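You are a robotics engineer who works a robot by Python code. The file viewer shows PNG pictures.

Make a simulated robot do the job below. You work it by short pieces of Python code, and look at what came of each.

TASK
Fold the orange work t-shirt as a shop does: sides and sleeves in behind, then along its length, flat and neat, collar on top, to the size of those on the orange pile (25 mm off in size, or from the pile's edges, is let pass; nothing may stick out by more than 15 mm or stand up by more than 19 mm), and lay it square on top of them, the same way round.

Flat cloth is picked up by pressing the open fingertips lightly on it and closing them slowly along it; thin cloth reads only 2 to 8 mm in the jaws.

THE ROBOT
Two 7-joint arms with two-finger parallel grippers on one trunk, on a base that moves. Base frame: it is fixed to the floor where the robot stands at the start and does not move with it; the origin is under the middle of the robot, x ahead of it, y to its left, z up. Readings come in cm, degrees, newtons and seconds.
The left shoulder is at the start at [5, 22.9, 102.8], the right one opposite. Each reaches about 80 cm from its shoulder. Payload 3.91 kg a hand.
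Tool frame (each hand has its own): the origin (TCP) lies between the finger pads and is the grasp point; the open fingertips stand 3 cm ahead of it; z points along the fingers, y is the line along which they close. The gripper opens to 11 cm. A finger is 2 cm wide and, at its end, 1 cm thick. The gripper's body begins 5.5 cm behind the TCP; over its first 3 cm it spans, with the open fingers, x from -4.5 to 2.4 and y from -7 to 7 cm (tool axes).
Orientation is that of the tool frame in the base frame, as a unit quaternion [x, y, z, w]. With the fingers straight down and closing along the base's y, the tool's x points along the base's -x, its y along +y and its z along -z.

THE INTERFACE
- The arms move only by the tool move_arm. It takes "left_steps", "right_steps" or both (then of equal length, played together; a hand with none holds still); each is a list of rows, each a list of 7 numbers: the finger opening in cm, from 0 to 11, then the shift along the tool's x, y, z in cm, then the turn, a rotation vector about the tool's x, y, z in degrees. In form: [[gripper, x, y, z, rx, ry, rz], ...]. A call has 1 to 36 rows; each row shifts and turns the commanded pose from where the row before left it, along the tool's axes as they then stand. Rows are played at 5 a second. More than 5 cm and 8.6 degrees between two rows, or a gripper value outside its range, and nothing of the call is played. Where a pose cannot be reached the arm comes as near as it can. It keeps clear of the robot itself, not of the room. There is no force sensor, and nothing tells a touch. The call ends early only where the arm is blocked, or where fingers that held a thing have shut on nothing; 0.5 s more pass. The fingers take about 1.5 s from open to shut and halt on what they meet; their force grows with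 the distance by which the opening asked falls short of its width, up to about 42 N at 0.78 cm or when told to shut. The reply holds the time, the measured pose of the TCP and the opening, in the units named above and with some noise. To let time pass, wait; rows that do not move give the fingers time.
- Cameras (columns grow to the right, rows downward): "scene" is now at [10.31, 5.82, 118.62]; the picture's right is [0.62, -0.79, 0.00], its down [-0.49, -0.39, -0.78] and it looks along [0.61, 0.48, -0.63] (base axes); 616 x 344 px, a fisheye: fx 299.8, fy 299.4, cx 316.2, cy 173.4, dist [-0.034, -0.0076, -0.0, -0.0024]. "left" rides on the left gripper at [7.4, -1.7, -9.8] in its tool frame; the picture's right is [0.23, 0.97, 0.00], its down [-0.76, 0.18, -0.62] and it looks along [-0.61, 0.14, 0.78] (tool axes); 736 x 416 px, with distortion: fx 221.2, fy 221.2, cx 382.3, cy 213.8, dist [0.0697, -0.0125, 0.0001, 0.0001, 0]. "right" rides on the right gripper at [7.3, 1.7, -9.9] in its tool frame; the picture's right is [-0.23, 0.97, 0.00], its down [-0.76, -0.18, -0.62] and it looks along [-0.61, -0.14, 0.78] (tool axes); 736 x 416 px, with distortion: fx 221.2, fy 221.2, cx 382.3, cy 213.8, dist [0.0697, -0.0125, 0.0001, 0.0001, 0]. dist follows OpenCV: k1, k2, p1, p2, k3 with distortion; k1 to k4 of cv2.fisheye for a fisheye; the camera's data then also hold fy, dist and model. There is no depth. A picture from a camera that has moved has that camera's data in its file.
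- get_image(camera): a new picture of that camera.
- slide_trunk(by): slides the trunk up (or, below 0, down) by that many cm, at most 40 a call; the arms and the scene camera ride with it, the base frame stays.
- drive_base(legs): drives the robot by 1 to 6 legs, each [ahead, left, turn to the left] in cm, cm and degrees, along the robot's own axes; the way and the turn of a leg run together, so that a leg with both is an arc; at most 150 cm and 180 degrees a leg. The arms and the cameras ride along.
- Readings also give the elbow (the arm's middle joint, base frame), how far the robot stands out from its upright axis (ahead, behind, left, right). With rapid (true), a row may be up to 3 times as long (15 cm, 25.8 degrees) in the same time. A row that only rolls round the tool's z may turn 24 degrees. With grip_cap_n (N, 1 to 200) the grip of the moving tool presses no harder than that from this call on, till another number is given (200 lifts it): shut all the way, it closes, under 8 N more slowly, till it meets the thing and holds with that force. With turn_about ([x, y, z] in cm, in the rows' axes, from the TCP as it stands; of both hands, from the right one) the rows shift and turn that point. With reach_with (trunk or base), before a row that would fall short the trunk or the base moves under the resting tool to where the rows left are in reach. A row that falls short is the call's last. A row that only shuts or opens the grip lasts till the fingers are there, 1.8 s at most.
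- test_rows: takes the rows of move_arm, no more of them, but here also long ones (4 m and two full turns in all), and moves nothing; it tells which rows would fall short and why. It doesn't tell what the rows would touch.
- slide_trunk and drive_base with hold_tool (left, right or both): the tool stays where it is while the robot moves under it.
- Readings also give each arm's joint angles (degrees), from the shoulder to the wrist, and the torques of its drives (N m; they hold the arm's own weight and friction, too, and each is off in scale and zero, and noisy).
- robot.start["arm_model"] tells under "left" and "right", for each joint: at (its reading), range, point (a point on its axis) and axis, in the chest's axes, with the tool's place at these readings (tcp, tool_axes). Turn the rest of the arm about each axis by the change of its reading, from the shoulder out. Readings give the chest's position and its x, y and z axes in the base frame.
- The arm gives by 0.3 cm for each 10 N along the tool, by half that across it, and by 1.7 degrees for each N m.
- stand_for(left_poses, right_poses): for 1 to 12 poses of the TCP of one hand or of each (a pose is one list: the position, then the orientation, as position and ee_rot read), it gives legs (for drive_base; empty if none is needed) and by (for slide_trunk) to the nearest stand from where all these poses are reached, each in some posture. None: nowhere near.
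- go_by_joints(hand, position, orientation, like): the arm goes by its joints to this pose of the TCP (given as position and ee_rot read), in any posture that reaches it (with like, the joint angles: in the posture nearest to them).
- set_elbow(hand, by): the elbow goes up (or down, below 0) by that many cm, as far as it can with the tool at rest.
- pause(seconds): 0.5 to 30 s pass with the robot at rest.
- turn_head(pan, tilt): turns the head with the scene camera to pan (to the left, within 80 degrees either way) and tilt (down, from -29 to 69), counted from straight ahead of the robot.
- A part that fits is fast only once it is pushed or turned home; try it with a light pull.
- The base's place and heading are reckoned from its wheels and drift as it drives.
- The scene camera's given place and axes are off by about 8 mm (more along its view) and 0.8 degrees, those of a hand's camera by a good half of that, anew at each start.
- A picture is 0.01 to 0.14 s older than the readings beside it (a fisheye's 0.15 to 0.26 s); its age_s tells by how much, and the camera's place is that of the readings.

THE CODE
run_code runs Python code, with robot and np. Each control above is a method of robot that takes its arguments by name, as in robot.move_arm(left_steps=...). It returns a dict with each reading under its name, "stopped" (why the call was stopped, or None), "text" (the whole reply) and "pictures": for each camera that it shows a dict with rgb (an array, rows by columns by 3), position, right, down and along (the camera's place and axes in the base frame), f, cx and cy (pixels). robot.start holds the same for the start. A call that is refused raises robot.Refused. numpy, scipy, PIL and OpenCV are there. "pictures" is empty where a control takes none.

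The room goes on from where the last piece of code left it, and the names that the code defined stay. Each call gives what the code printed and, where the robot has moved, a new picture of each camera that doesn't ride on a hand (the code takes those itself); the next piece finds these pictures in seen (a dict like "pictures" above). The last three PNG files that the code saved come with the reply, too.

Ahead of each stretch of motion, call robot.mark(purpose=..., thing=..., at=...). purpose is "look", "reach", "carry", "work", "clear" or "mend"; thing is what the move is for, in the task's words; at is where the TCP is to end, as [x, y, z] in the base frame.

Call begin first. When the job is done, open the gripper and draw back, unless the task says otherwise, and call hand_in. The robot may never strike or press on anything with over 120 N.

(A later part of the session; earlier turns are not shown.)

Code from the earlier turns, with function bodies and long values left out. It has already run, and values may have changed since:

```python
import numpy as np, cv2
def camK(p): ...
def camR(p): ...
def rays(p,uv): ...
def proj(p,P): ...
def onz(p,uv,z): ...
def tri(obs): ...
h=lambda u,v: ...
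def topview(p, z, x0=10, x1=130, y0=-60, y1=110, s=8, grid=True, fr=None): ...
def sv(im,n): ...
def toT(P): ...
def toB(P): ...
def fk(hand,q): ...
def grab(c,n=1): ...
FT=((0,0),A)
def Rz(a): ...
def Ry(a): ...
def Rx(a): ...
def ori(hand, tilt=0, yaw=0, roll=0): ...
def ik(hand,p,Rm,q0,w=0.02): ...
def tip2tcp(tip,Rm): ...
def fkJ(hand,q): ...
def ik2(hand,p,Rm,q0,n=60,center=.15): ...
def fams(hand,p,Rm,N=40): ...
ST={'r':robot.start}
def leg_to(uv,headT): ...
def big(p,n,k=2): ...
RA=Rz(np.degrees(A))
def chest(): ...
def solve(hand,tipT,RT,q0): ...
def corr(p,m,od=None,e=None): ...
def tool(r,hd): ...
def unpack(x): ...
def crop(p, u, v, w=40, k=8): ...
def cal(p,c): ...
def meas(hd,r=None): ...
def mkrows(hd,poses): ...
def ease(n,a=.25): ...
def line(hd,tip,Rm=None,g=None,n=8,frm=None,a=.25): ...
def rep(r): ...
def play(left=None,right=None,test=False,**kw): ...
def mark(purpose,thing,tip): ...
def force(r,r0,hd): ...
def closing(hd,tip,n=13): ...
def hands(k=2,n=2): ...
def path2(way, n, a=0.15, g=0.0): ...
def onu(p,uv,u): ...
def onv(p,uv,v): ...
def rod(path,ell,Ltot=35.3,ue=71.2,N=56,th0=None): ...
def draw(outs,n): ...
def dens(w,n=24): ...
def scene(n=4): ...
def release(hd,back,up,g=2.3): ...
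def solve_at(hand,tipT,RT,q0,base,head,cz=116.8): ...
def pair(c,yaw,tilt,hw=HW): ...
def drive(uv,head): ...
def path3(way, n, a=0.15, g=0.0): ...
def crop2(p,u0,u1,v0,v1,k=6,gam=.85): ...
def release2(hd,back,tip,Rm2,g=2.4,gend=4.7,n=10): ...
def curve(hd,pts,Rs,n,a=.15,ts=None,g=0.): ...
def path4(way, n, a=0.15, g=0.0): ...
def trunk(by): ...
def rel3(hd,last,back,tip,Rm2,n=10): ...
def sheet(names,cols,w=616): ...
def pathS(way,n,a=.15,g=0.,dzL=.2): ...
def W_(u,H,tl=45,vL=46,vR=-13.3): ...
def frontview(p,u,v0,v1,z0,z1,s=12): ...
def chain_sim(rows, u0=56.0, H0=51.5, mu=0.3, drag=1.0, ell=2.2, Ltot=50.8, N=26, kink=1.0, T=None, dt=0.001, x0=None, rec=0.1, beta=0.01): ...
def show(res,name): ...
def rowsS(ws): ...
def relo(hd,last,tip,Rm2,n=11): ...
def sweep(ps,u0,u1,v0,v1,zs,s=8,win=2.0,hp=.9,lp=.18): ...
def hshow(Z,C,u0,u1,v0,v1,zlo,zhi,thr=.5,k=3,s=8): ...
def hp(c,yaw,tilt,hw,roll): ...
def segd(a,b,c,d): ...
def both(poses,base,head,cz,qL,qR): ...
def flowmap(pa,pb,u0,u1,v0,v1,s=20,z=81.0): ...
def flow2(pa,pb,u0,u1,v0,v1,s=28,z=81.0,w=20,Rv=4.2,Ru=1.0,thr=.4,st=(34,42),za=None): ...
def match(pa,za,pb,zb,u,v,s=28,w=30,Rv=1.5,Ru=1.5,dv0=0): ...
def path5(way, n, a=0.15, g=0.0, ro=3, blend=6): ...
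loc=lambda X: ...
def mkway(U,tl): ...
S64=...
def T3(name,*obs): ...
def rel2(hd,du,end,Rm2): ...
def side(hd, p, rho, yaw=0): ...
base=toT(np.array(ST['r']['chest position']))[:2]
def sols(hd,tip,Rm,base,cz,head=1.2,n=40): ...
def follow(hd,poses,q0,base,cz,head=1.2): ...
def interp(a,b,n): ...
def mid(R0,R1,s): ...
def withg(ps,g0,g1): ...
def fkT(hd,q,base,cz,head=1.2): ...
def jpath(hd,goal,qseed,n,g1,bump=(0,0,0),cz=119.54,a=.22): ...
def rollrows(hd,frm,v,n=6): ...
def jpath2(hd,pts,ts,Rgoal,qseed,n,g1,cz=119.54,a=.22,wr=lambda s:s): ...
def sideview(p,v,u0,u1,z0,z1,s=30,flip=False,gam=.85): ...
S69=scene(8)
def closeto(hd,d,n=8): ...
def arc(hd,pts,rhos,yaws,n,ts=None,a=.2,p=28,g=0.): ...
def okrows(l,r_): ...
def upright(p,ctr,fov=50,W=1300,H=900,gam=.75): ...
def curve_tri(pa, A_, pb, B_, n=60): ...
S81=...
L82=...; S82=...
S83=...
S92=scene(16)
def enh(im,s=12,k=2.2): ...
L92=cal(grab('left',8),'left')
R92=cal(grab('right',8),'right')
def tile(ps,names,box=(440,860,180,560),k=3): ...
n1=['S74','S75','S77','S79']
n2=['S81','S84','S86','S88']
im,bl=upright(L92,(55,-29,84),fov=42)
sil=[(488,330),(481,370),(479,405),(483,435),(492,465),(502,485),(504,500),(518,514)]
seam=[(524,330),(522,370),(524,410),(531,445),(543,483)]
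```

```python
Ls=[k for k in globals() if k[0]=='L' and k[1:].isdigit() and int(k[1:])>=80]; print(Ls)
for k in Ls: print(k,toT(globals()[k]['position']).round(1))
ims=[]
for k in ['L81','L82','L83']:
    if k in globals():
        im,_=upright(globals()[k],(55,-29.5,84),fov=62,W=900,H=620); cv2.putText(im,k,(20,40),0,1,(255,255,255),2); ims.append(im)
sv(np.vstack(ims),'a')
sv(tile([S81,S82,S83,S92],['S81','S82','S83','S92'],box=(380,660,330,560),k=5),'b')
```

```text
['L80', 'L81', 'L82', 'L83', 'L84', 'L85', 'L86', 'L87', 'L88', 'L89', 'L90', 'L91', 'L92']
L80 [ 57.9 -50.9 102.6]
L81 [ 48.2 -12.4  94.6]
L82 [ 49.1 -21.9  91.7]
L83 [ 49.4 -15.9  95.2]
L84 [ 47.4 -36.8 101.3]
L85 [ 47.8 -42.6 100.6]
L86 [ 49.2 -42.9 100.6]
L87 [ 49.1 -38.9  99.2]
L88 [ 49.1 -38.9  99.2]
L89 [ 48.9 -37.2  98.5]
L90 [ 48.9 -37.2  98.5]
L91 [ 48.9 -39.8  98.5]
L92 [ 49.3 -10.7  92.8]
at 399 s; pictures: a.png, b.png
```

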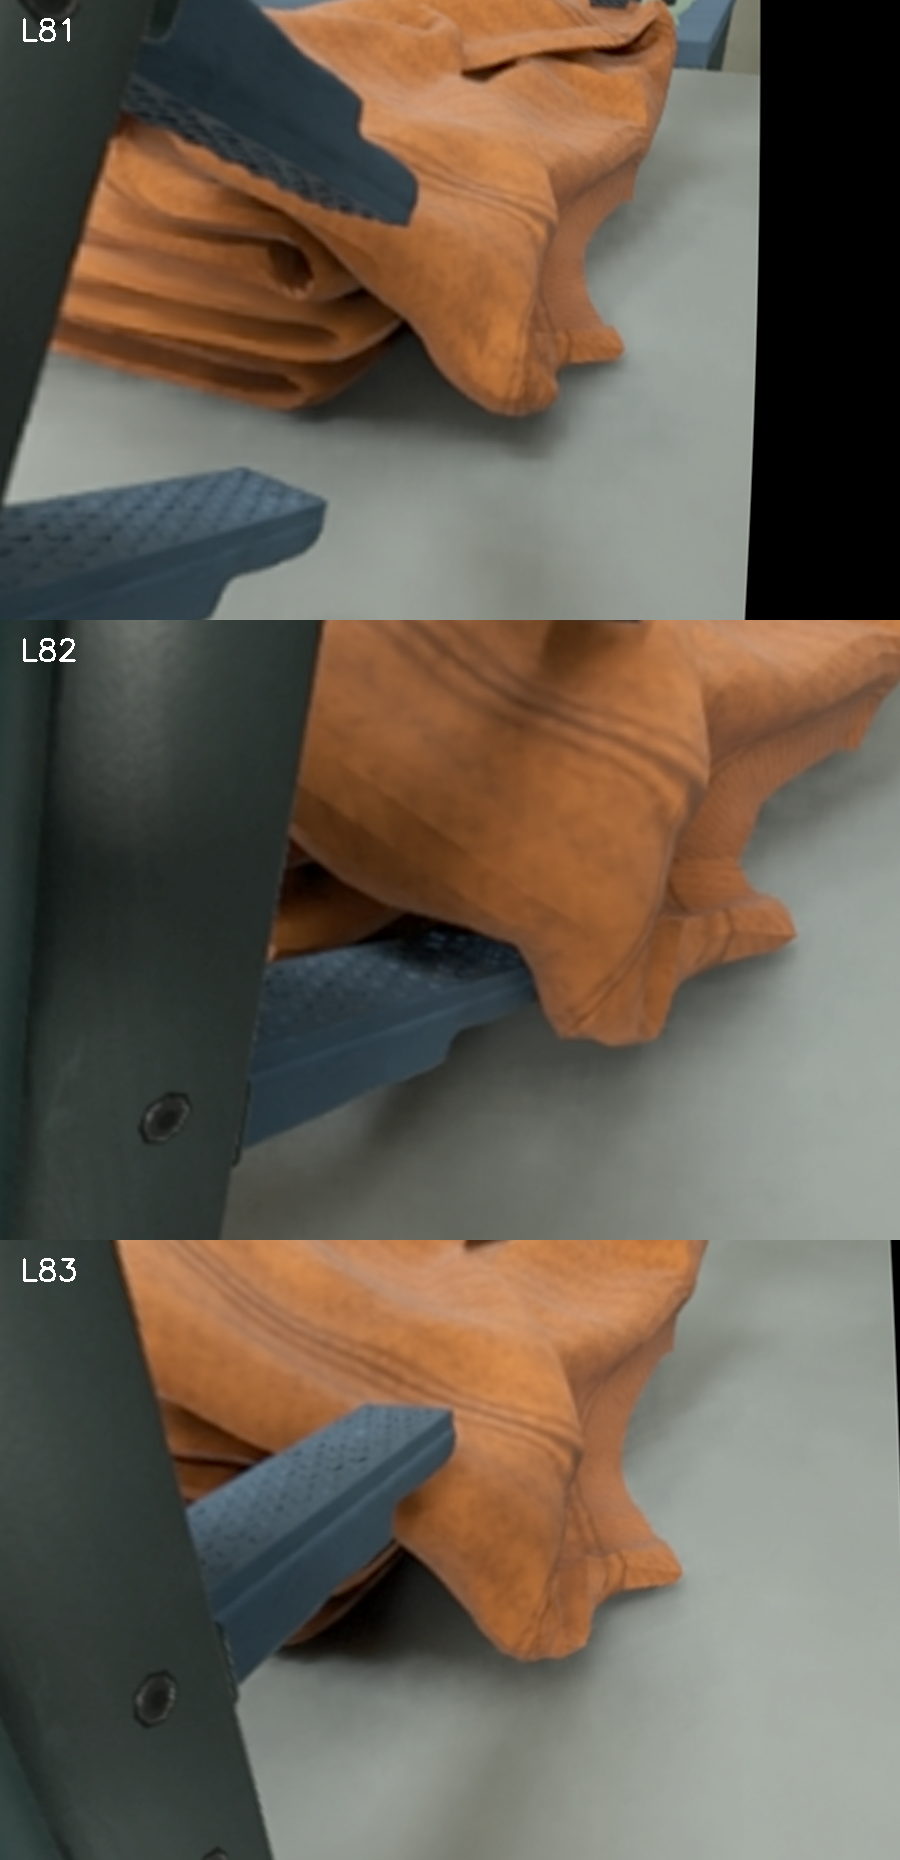

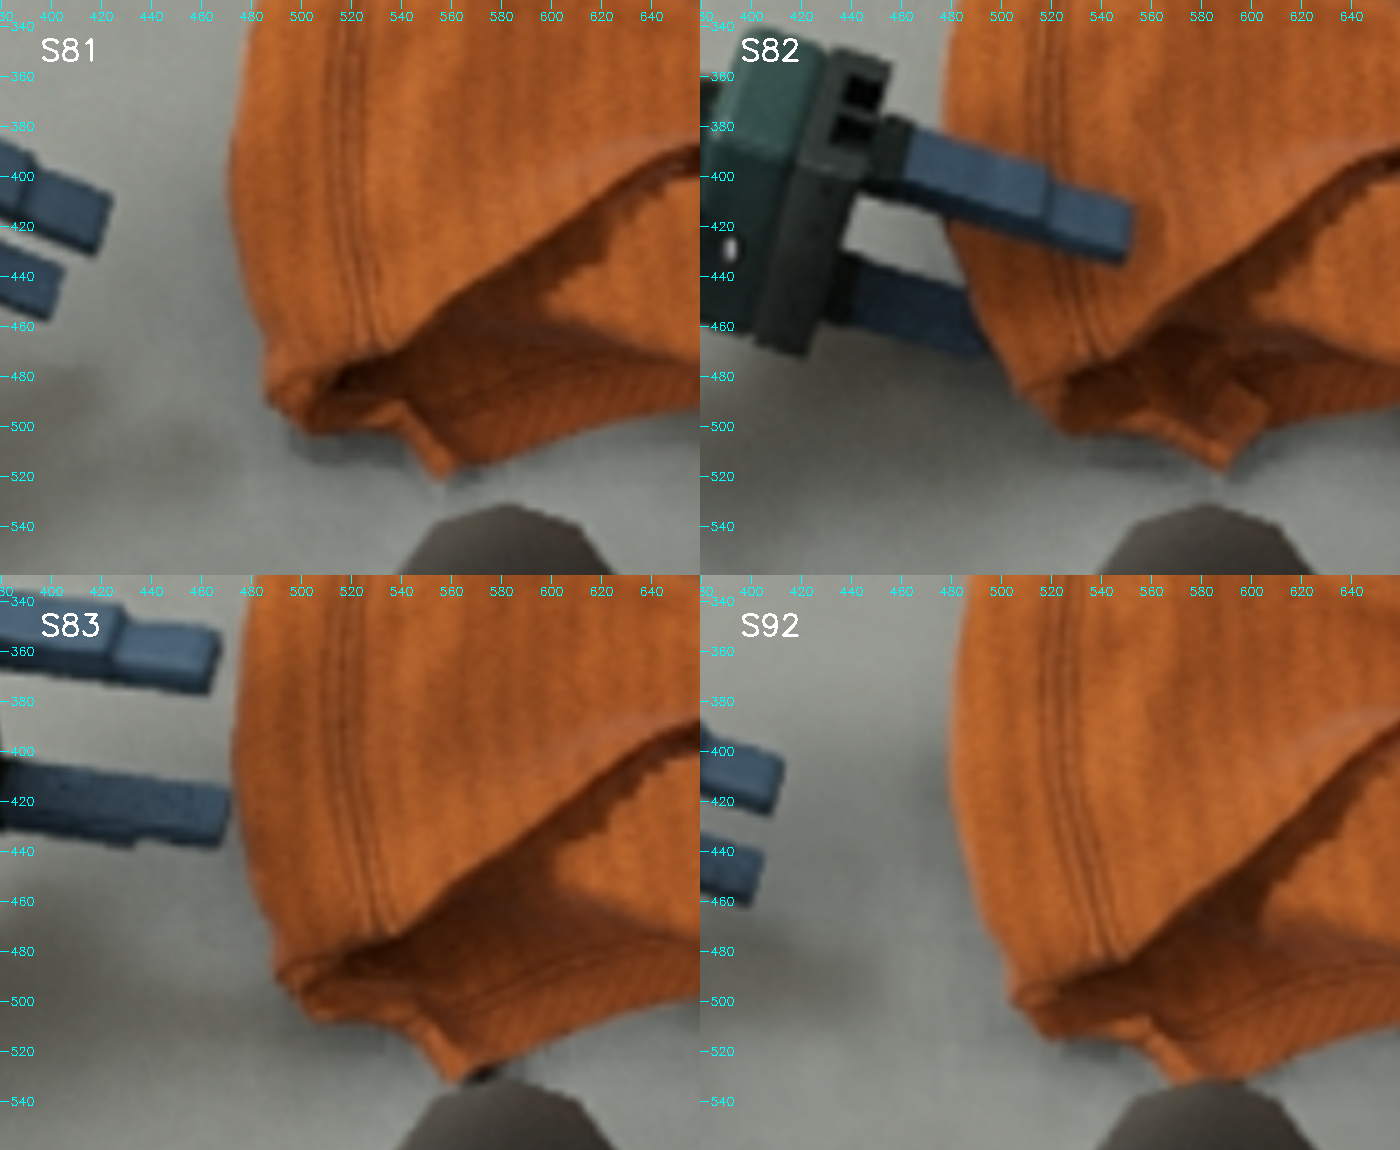

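```python
q0=ST['r']['left_joint angles']; cz=112.0
print(robot.start['arm_model']['left']['joints'] if 'joints' in robot.start['arm_model']['left'] else '')
seq=[((55.2,-22,86.2),24,174,0),((55,-23,87),26,130,0),((54.6,-24,87),28,90,0),((54.4,-26,86.5),28,45,0),((54.3,-31.3,84.2),28,45,0),((54,-30.5,89),28,0,0),((62,-30,97),28,-30,0),((70.5,-30,99),28,-68,5),((77.5,-30,95),28,-102,10),((83,-30,91),28,-146,15),((86,-30,87),28,-165,15),((86,-30,87),28,-180,15)]
w,m,Q=follow('left',[(t,side('left',p,r_,y)) for t,p,r_,y in seq],q0,base,cz)
for s_,q in zip(seq,Q): print(s_,q)
for y in (0,10,20,30):
  for p in (20,28,38):
    w,m,Q2=follow('left',[((86,-30,87),side('left',p,-140,y))],Q[-3][0],base,cz); print(y,p,Q2)
```

```text
((55.2, -22, 86.2), 24, 174, 0) ([6, 49, -10, 107, -67, 78, -158], np.float64(0.0), 92)
((55, -23, 87), 26, 130, 0) ([11, 58, -21, 110, -62, 68, -114], np.float64(0.0), 96)
((54.6, -24, 87), 28, 90, 0) ([18, 64, -32, 112, -59, 61, -74], np.float64(0.0), 99)
((54.4, -26, 86.5), 28, 45, 0) ([25, 65, -42, 114, -59, 55, -29], np.float64(0.0), 100)
((54.3, -31.3, 84.2), 28, 45, 0) ([29, 58, -50, 114, -68, 50, -22], np.float64(0.0), 97)
((54, -30.5, 89), 28, 0, 0) ([37, 64, -54, 119, -62, 49, 26], np.float64(0.0), 101)
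((62, -30, 97), 28, -30, 0) ([57, 56, -57, 106, -56, 60, 62], np.float64(0.0), 103)
((70.5, -30, 99), 28, -68, 5) ([70, 48, -65, 88, -53, 61, 98], np.float64(0.0), 105)
((77.5, -30, 95), 28, -102, 10) ([74, 40, -75, 71, -47, 57, 122], np.float64(0.0), 106)
((83, -30, 91), 28, -146, 15) ([83, 31, -99, 53, -22, 52, 150], np.float64(0.0), 108)
((86, -30, 87), 28, -165, 15) ([80, 17, -109, 27, -7, 62, 158], np.float64(0.0), 106)
((86, -30, 87), 28, -180, 15) ([83, 16, -123, 27, 8, 62, 170], np.float64(0.0), 107)
0 20 [([75, 7, -91, 2, -18, 88, 123], np.float64(4.4), 104)]
0 28 [([77, 6, -94, 3, -22, 86, 126], np.float64(3.7), 105)]
0 38 [([80, 6, -99, 5, -28, 83, 131], np.float64(2.8), 106)]
10 20 [([73, 14, -89, 17, -18, 73, 128], np.float64(1.4), 103)]
10 28 [([76, 14, -92, 18, -25, 72, 133], np.float64(0.9), 105)]
10 38 [([80, 7, -95, 8, -32, 75, 137], np.float64(0.2), 106)]
20 20 [([73, 24, -91, 37, -16, 54, 133], np.float64(0.0), 103)]
20 28 [([78, 24, -99, 40, -19, 51, 141], np.float64(0.0), 106)]
20 38 [([85, 22, -108, 41, -23, 51, 150], np.float64(0.0), 109)]
30 20 [([75, 31, -96, 55, -11, 34, 135], np.float64(0.0), 104)]
30 28 [([83, 30, -109, 57, -11, 32, 144], np.float64(0.0), 108)]
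30 38 [([93, 25, -123, 56, -11, 33, 154], np.float64(0.0), 112)]
at 399 s; pictures: none, as the robot has not moved
```

```python
def toolfrom(p,hd='left'):
    # tool pose in T from the camera pose of picture p
    p0=L92 if hd=='left' else R92; t0,R0=meas(hd)
    C=lambda q:(toT(q['position']),RA.T@np.array([q['right'],q['down'],q['along']]).T)
    c0,K0=C(p0); c,K=C(p); D=K@K0.T
    return c+D@(t0-c0),D@R0
for k in ['L81','L82','L83']:
    t,Rm=toolfrom(globals()[k]); print(k,t.round(1),Rm.round(2).T.tolist())
t,Rm=toolfrom(L82)
im,b82=upright(L82,(55,-29.5,84),fov=62,W=900,H=620)
for g in (5,5.5,6,6.5,7):
    for s_ in (1,-1):
        P=t+s_*g/2*Rm[:,1]+Rm[:,0]*1; uv=proj(S82,toB(P)[None])[0]*2+.5; print(g,s_,P.round(1),uv.round())
# panel points seen in the scene and right camera
im,br=upright(R92,(54,-36,84),fov=36)
for x in range(0,1300,100): cv2.line(im,(x,0),(x,12),(0,255,255),1); cv2.putText(im,str(x),(x+2,24),0,.45,(0,255,255),1)
for y in range(0,900,100): cv2.line(im,(0,y),(12,y),(0,255,255),1); cv2.putText(im,str(y),(14,y+4),0,.45,(0,255,255),1)
sv(im,'a')
sv(crop2(S92,490,700,420,550,10,.55),'b')
```

```text
L81 [ 54.8 -22.6  86.9] [[-1.0, 0.05, -0.06], [0.08, 0.56, -0.83], [-0.0, -0.83, -0.56]]
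L82 [ 55.4 -32.9  85. ] [[-1.0, -0.01, 0.04], [-0.04, 0.42, -0.91], [-0.01, -0.91, -0.42]]
L83 [ 55.6 -28.3  91.4] [[-0.99, -0.01, 0.13], [-0.13, 0.13, -0.98], [-0.01, -0.99, -0.13]]
5 1 [ 54.3 -31.9  82.8] [527. 467.]
5 -1 [ 54.5 -34.   87.3] [545. 437.]
5.5 1 [ 54.3 -31.8  82.6] [526. 469.]
5.5 -1 [ 54.5 -34.1  87.5] [546. 435.]
6 1 [ 54.3 -31.7  82.3] [525. 470.]
6 -1 [ 54.5 -34.2  87.8] [547. 433.]
6.5 1 [ 54.3 -31.6  82.1] [524. 471.]
6.5 -1 [ 54.5 -34.3  88. ] [548. 432.]
7 1 [ 54.3 -31.5  81.9] [524. 473.]
7 -1 [ 54.6 -34.4  88.2] [549. 430.]
at 399 s; pictures: a.png, b.png
```

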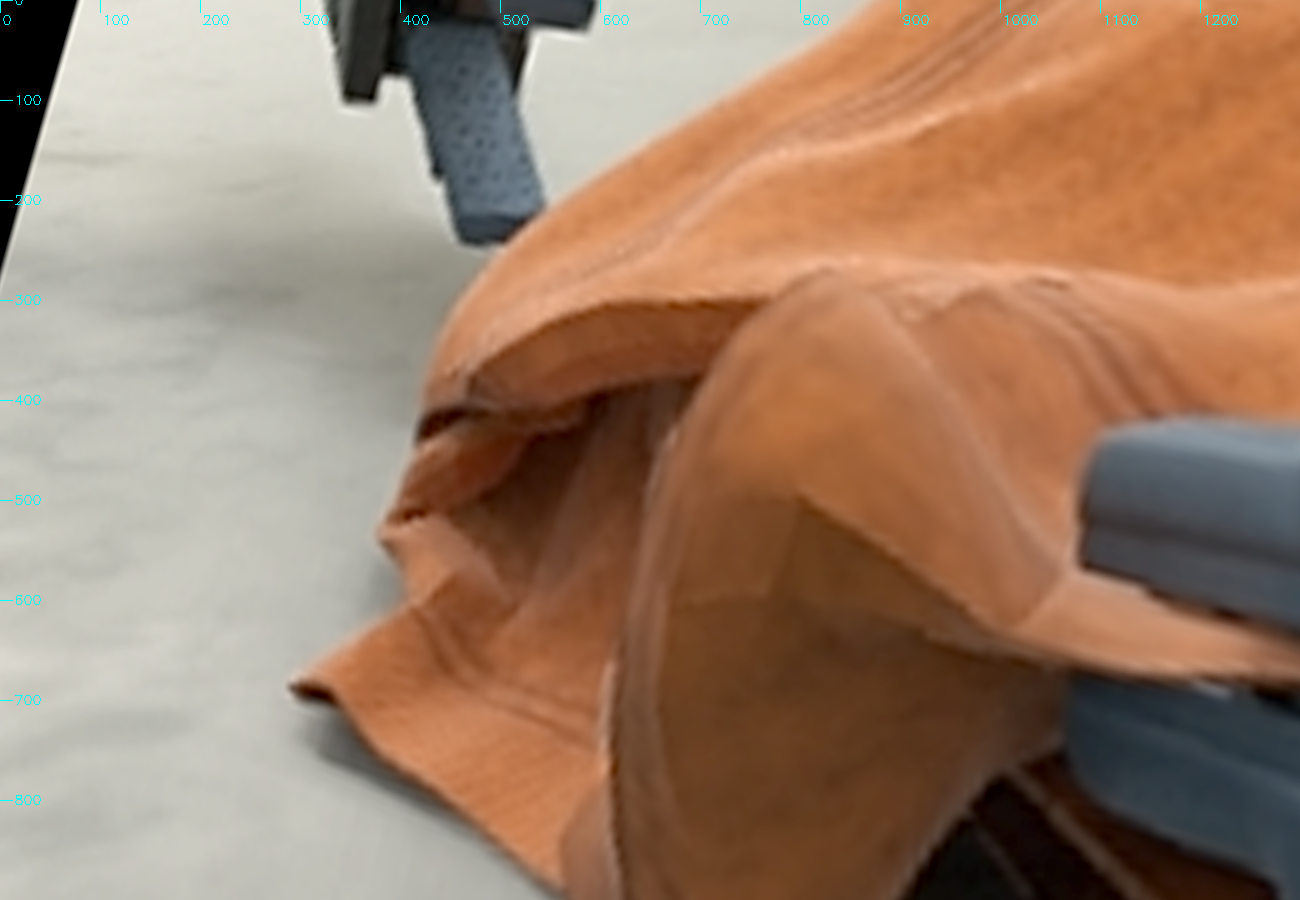

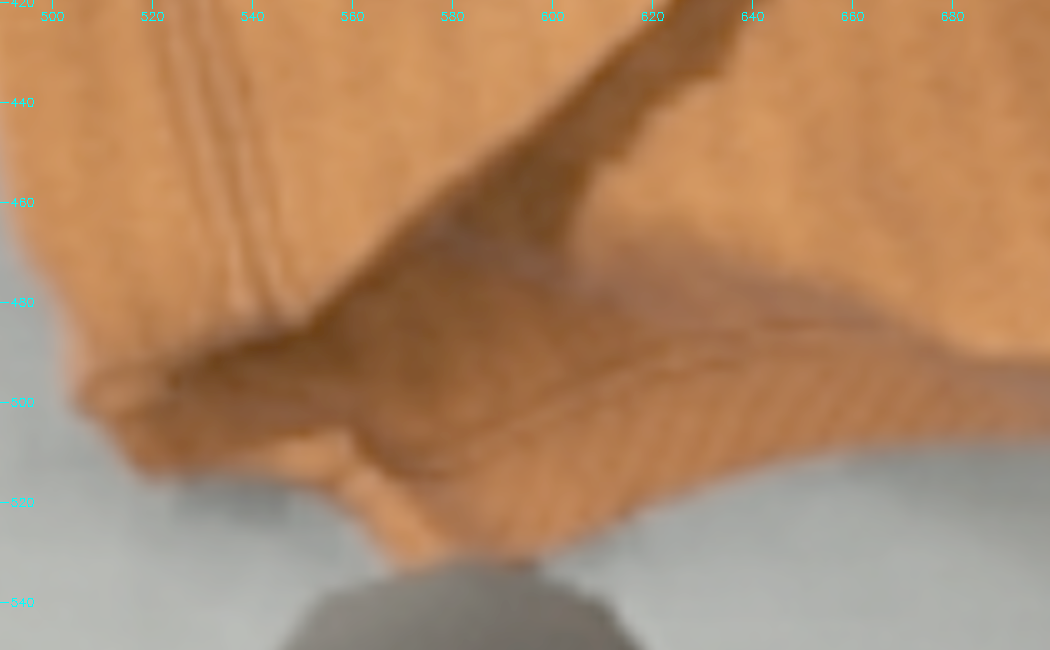

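```python
def gridim(p,ctr,fov,W=1000,H=700):
    im,b=upright(p,ctr,fov=fov,W=W,H=H)
    for x in range(0,W,100): cv2.line(im,(x,0),(x,12),(0,255,255),1); cv2.putText(im,str(x),(x+2,24),0,.45,(0,255,255),1)
    for y in range(0,H,100): cv2.line(im,(0,y),(12,y),(0,255,255),1); cv2.putText(im,str(y),(14,y+4),0,.45,(0,255,255),1)
    return im,b
im,bl=upright(L92,(55,-29,84),fov=42)
for v in (-27.5,-28,-29,-30,-31):
    print(v,[onv(L92,h(*bl(*a)),v)[0].round(1).tolist() for a in [(355,370),(400,400),(430,540),(480,520),(540,470),(590,420),(340,660),(440,610),(520,530)]])
sv(topview(S64,82.5,50,70,-40,-20,s=40,fr=FT),'a')
sv(topview(S69,84.5,50,70,-40,-20,s=40,fr=FT),'b')
```

```text
-27.5 [[58.2, -27.5, 85.3], [57.6, -27.5, 84.9], [57.4, -27.5, 83.1], [56.7, -27.5, 83.5], [55.9, -27.5, 84.3], [55.3, -27.5, 85.0], [58.8, -27.5, 81.1], [57.3, -27.5, 82.1], [56.2, -27.5, 83.4]]
-28 [[58.5, -28.0, 85.0], [57.9, -28.0, 84.7], [57.6, -28.0, 82.8], [56.9, -28.0, 83.2], [56.1, -28.0, 84.0], [55.4, -28.0, 84.8], [59.0, -28.0, 80.8], [57.5, -28.0, 81.8], [56.4, -28.0, 83.2]]
-29 [[59.0, -29.0, 84.6], [58.4, -29.0, 84.2], [58.1, -29.0, 82.3], [57.3, -29.0, 82.7], [56.5, -29.0, 83.5], [55.8, -29.0, 84.3], [59.6, -29.0, 80.1], [58.0, -29.0, 81.2], [56.8, -29.0, 82.6]]
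-30 [[59.5, -30.0, 84.1], [58.9, -30.0, 83.8], [58.6, -30.0, 81.7], [57.8, -30.0, 82.1], [56.9, -30.0, 83.0], [56.1, -30.0, 83.8], [60.2, -30.0, 79.4], [58.5, -30.0, 80.6], [57.2, -30.0, 82.0]]
-31 [[60.1, -31.0, 83.7], [59.4, -31.0, 83.3], [59.1, -31.0, 81.1], [58.2, -31.0, 81.6], [57.3, -31.0, 82.5], [56.5, -31.0, 83.4], [60.7, -31.0, 78.7], [59.0, -31.0, 79.9], [57.6, -31.0, 81.5]]
at 399 s; pictures: a.png, b.png
```

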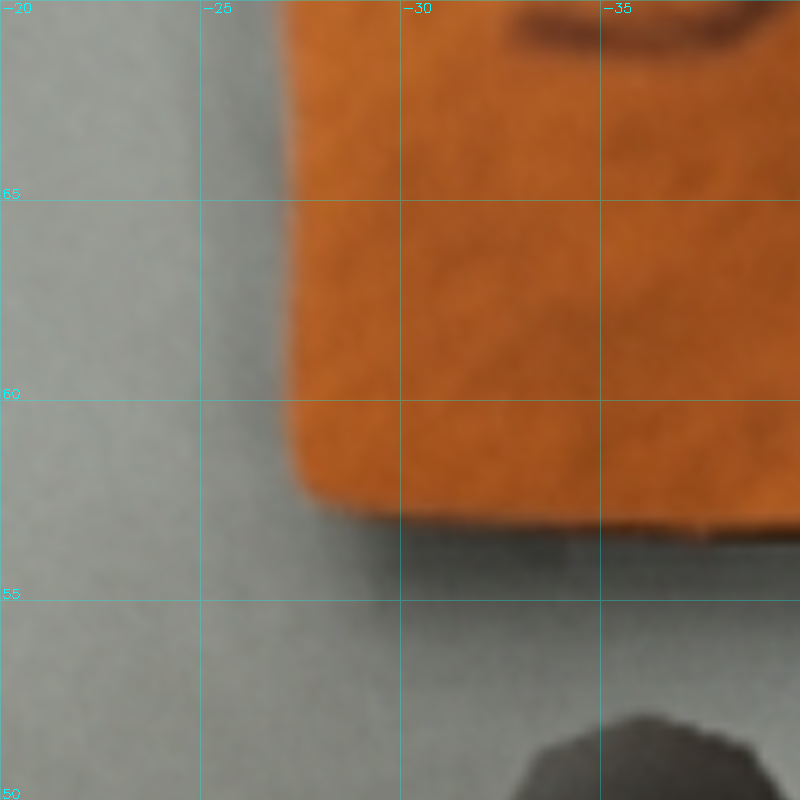

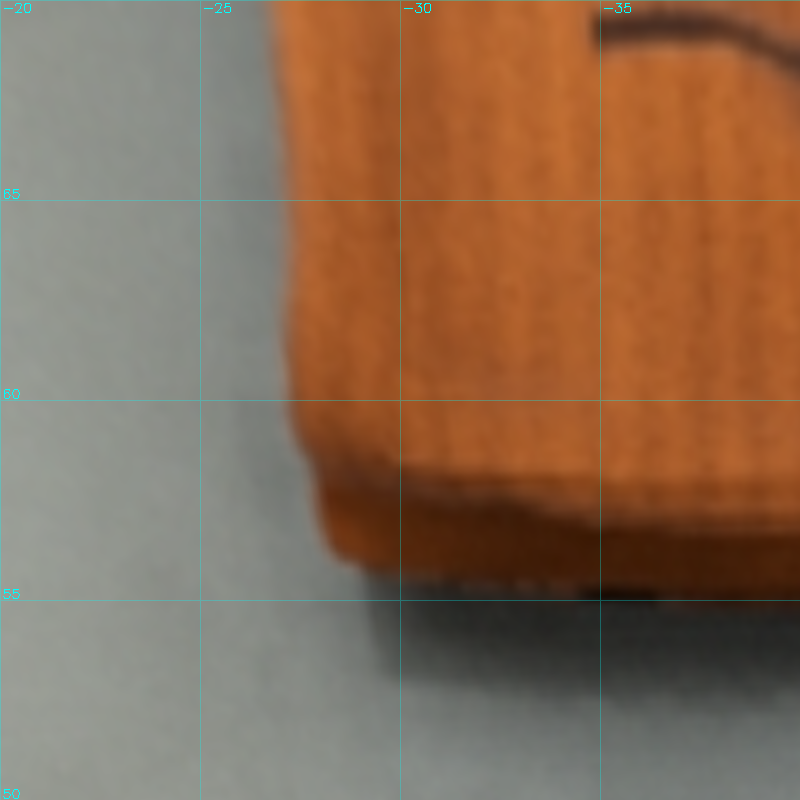

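```python
RLq=side('left',30,45,0); print(RLq.round(2).T)
FIN=np.array([53.9,-31.2,84.1])
PRE2=FIN+[0,5.2,0.7]-[0.3,0.4,-0.25]
l=arc('left',[PRE2],[174,45],[0,0],20,p=[24,30],g=4.2)
mark('reach','orange work t-shirt',FIN)
if okrows(l,None): play(l,None)
S93=scene(8); L93=cal(grab('left',4),'left'); R93=cal(grab('right',4),'right'); big(L93,'l',2)
sv(crop2(S93,360,640,330,560,8,.8),'s')
im,br=gridim(R93,(54,-30,84),30); sv(im,'r')
```

```text
[[ 0.71 -0.35  0.61]
 [-0.71 -0.35  0.61]
 [ 0.   -0.87 -0.5 ]]
left 20 max step 0.31 8.07
every row is in reach
t 403.2 stopped None chest z 111.99
  left tip [ 53.98 -26.04  84.81] err [ 0.38  0.36 -0.24] rot [-0.3 -0.3 -0.4] g 4.24 q [43, 69, -67, 114, -51, 47, -36] tq [8.25, 4.8, 5.28, 2.23, 0.6, -0.15, 0.03]
  right tip [ 53.86 -51.08  88.29] err [ 0.2   0.47 -0.29] rot [ 0.2 -0.9  0.2] g 0.34 q [7, 56, -23, 116, -58, 57, -158] tq [5.49, 6.44, 4.4, 2.89, 0.7, -0.32, 0.1]
at 403 s; pictures: scene, l.png, s.png, r.png
```

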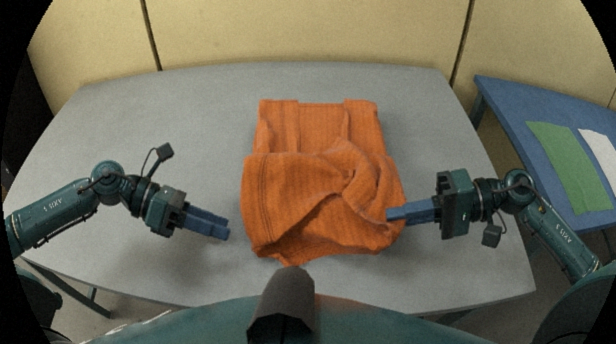

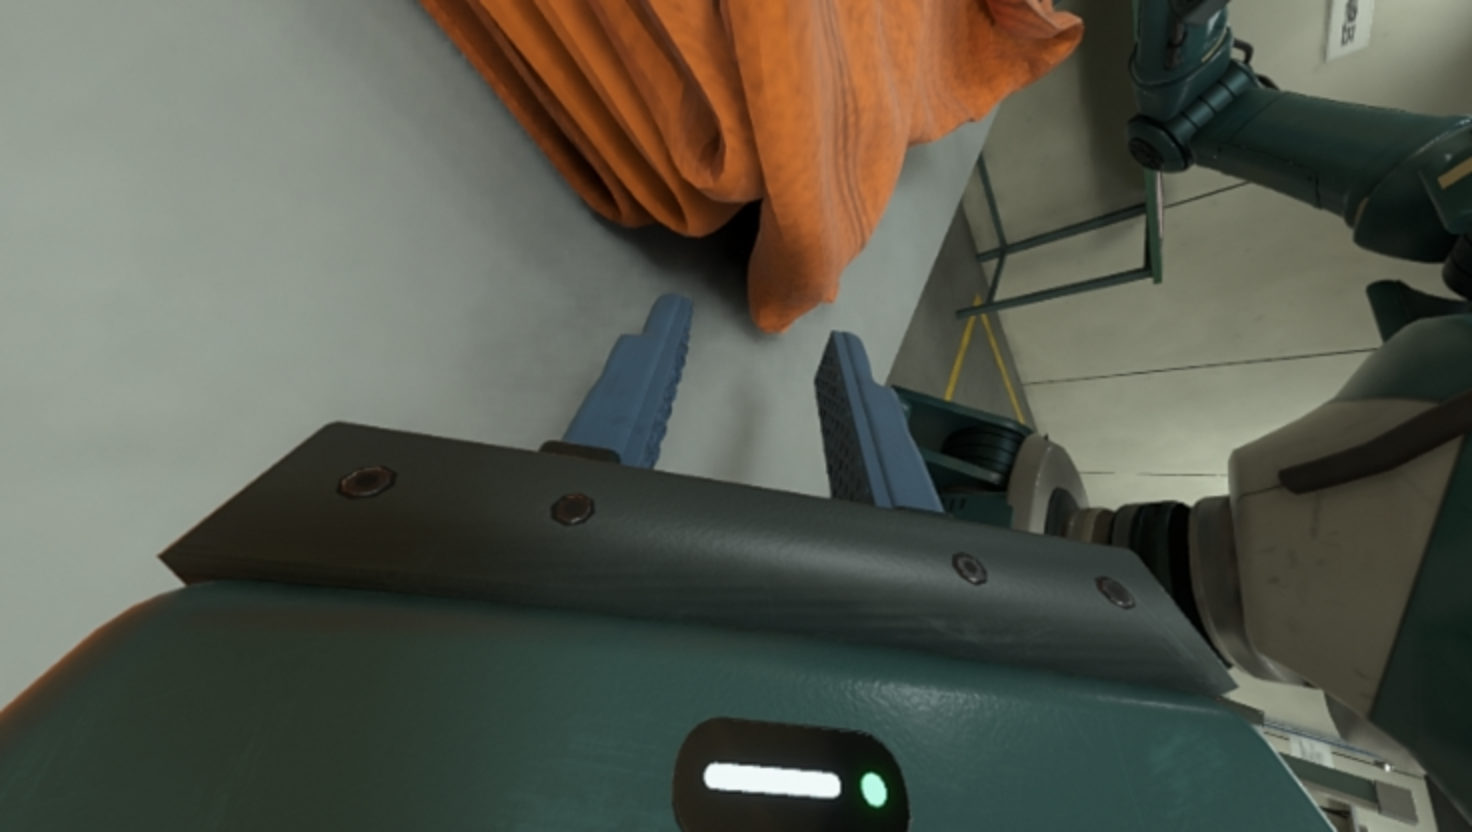

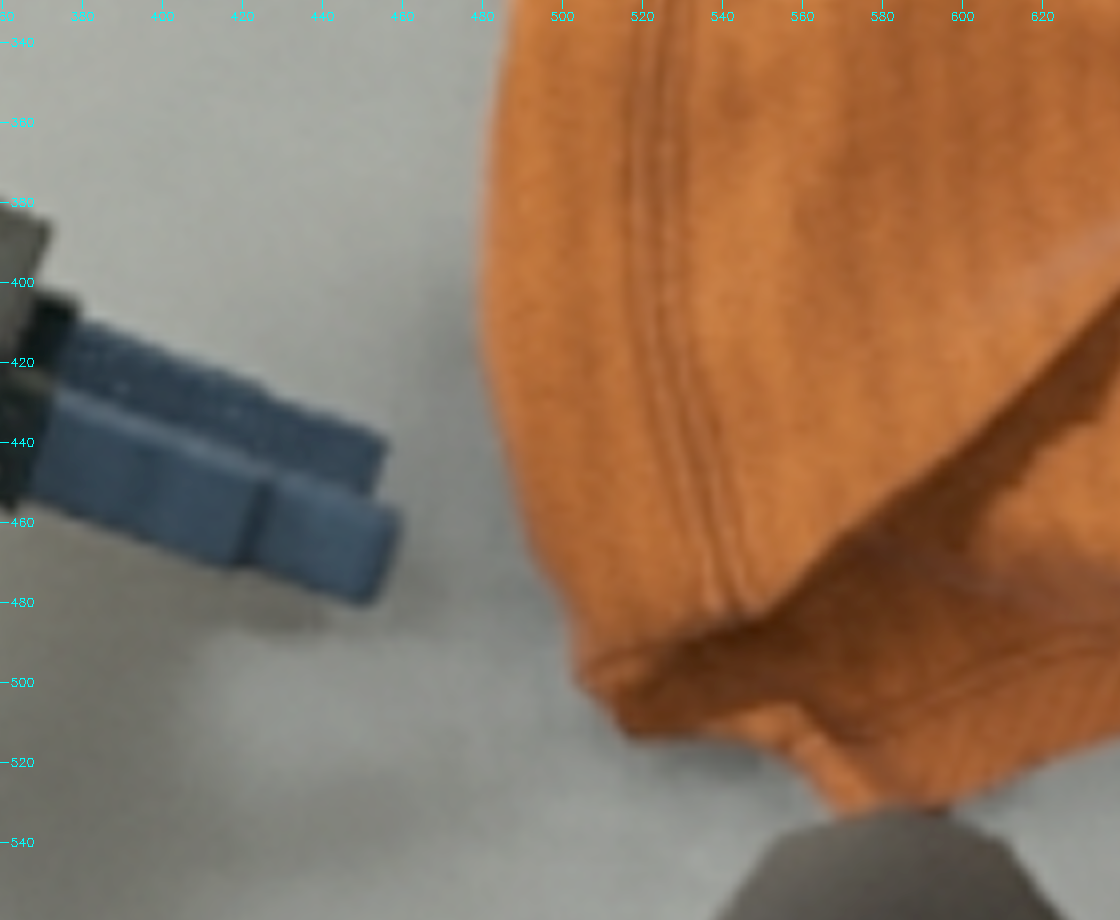

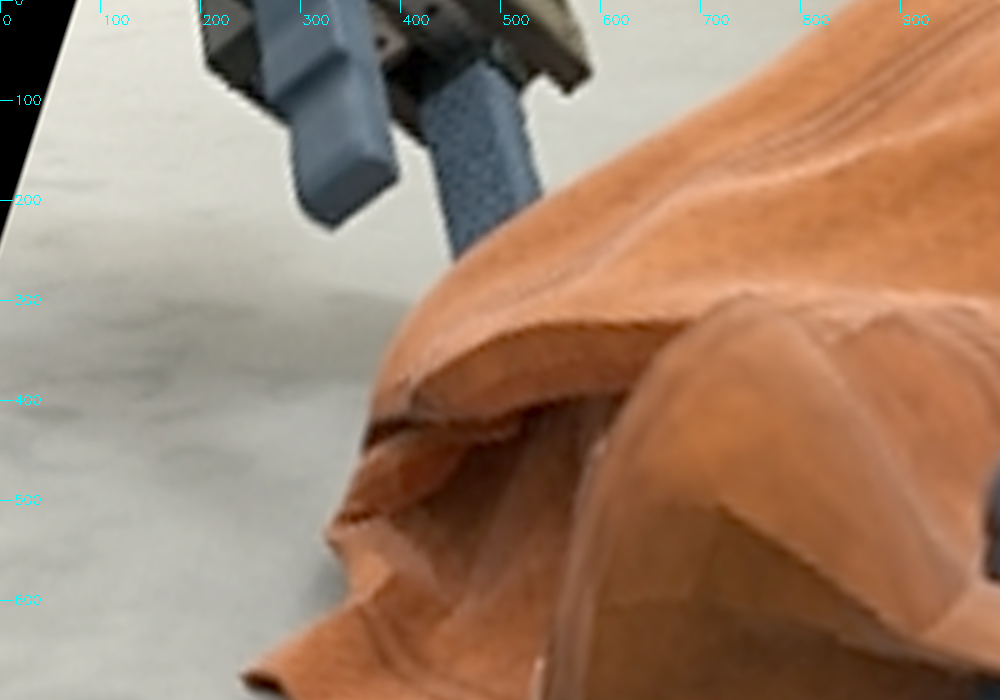

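```python
def fingers(tip,Rm,g,L=4.):
    segs=[]
    for s_ in (1,-1):
        c=np.array(tip)+s_*g/2*Rm[:,1]
        P=[c+Rm[:,0]*a+Rm[:,1]*s_*b-Rm[:,2]*d for d in (0,L) for a,b in ((1,0),(-1,0),(-1,1),(1,1))]
        for i in range(4): segs+= [(P[i],P[(i+1)%4]),(P[i],P[i+4])]
    return segs
def drawsegs(im,p,segs,box,k,col=(0,255,255)):
    f=k/2
    for a,b in segs:
        uv=(proj(p,np.array([toB(a),toB(b)]))*2+.5-[box[0],box[2]])*f; cv2.line(im,tuple(uv[0].astype(int)),tuple(uv[1].astype(int)),col,1,cv2.LINE_AA)
    return im
box=(560,1000,40,440); im=crop2(L93,*box,6,.6)
t,Rm=meas('left'); drawsegs(im,L93,fingers(t,Rm,4.24),box,6,(0,255,0)); drawsegs(im,L93,fingers(FIN,Rm,4.24),box,6)
for P in [(57.3,-28.1,86.3),(56.4,-28.2,85.4),(55.5,-28.5,84.5),(54.6,-28.8,83.4),(53.7,-29.3,82.2),(52.7,-29.7,81.3),(52,-33.7,84.8),(54,-32.9,85.9),(55.4,-32.4,86.3)]:
    uv=(proj(L93,toB(np.array(P,float))[None])[0]*2+.5-[box[0],box[2]])*3; cv2.circle(im,tuple(uv.astype(int)),4,(255,255,255),1)
sv(im,'a')
box=(420,620,380,540); im=crop2(S93,*box,10,.8); drawsegs(im,S93,fingers(t,Rm,4.24),box,10,(0,255,0)); drawsegs(im,S93,fingers(FIN,Rm,4.24),box,10); sv(im,'b')
```

```text
at 403 s; pictures: a.png, b.png
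```

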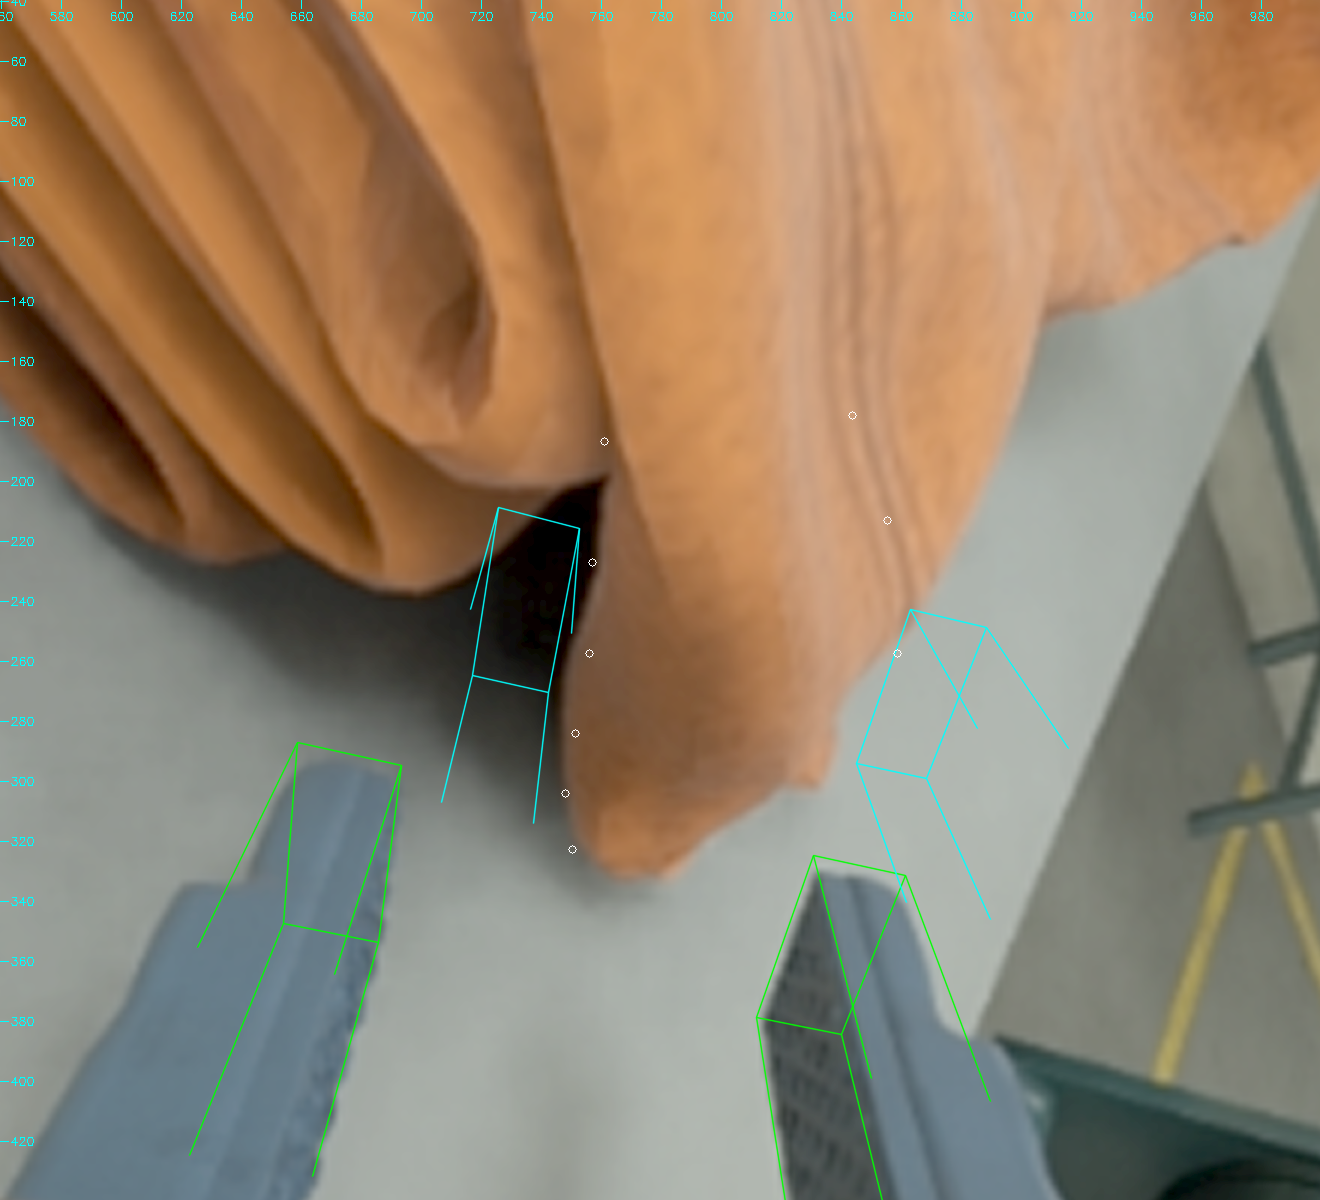

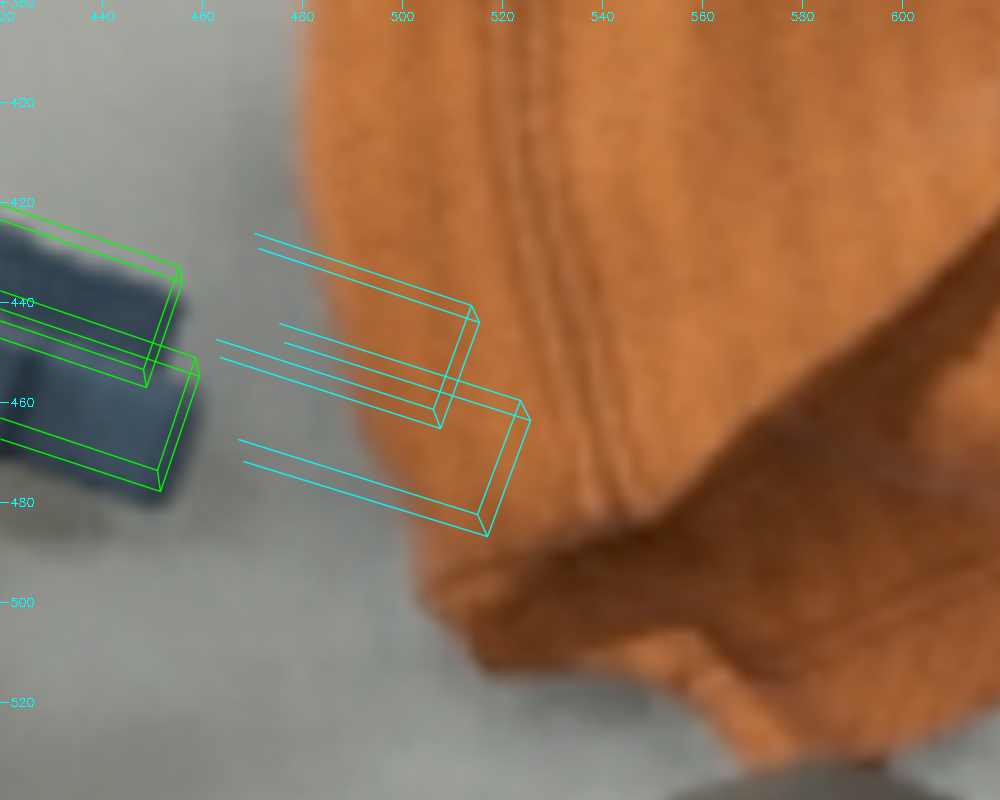

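```python
FIN=np.array([53.8,-31.25,84.15]); errL=np.array([0.38,0.36,-0.24])
l=line('left',FIN-errL,n=8)
if okrows(l,None): play(l,None)
S94=scene(8); L94=cal(grab('left',4),'left'); R94=cal(grab('right',4),'right')
sv(crop2(L94,560,1000,100,500,6,.6),'l')
sv(crop2(S94,400,680,330,560,8,.8),'s')
im,br=gridim(R94,(54,-30,84),30); sv(im,'r')
```

```text
left 8 max step 0.88 0.0
every row is in reach
t 405.1 stopped None chest z 111.99
  left tip [ 53.72 -31.28  84.13] err [ 0.3   0.33 -0.26] rot [-0.3 -0.2 -0.2] g 4.24 q [45, 63, -71, 116, -61, 41, -25] tq [9.86, 2.8, 5.74, 2.78, 0.66, -0.48, -0.03]
  right tip [ 53.87 -51.09  88.29] err [ 0.21  0.46 -0.29] rot [ 0.2 -0.9  0.2] g 0.34 q [7, 56, -23, 116, -58, 57, -158] tq [5.78, 6.85, 4.39, 3.11, 0.7, -0.31, 0.13]
at 406 s; pictures: scene, l.png, s.png, r.png
```

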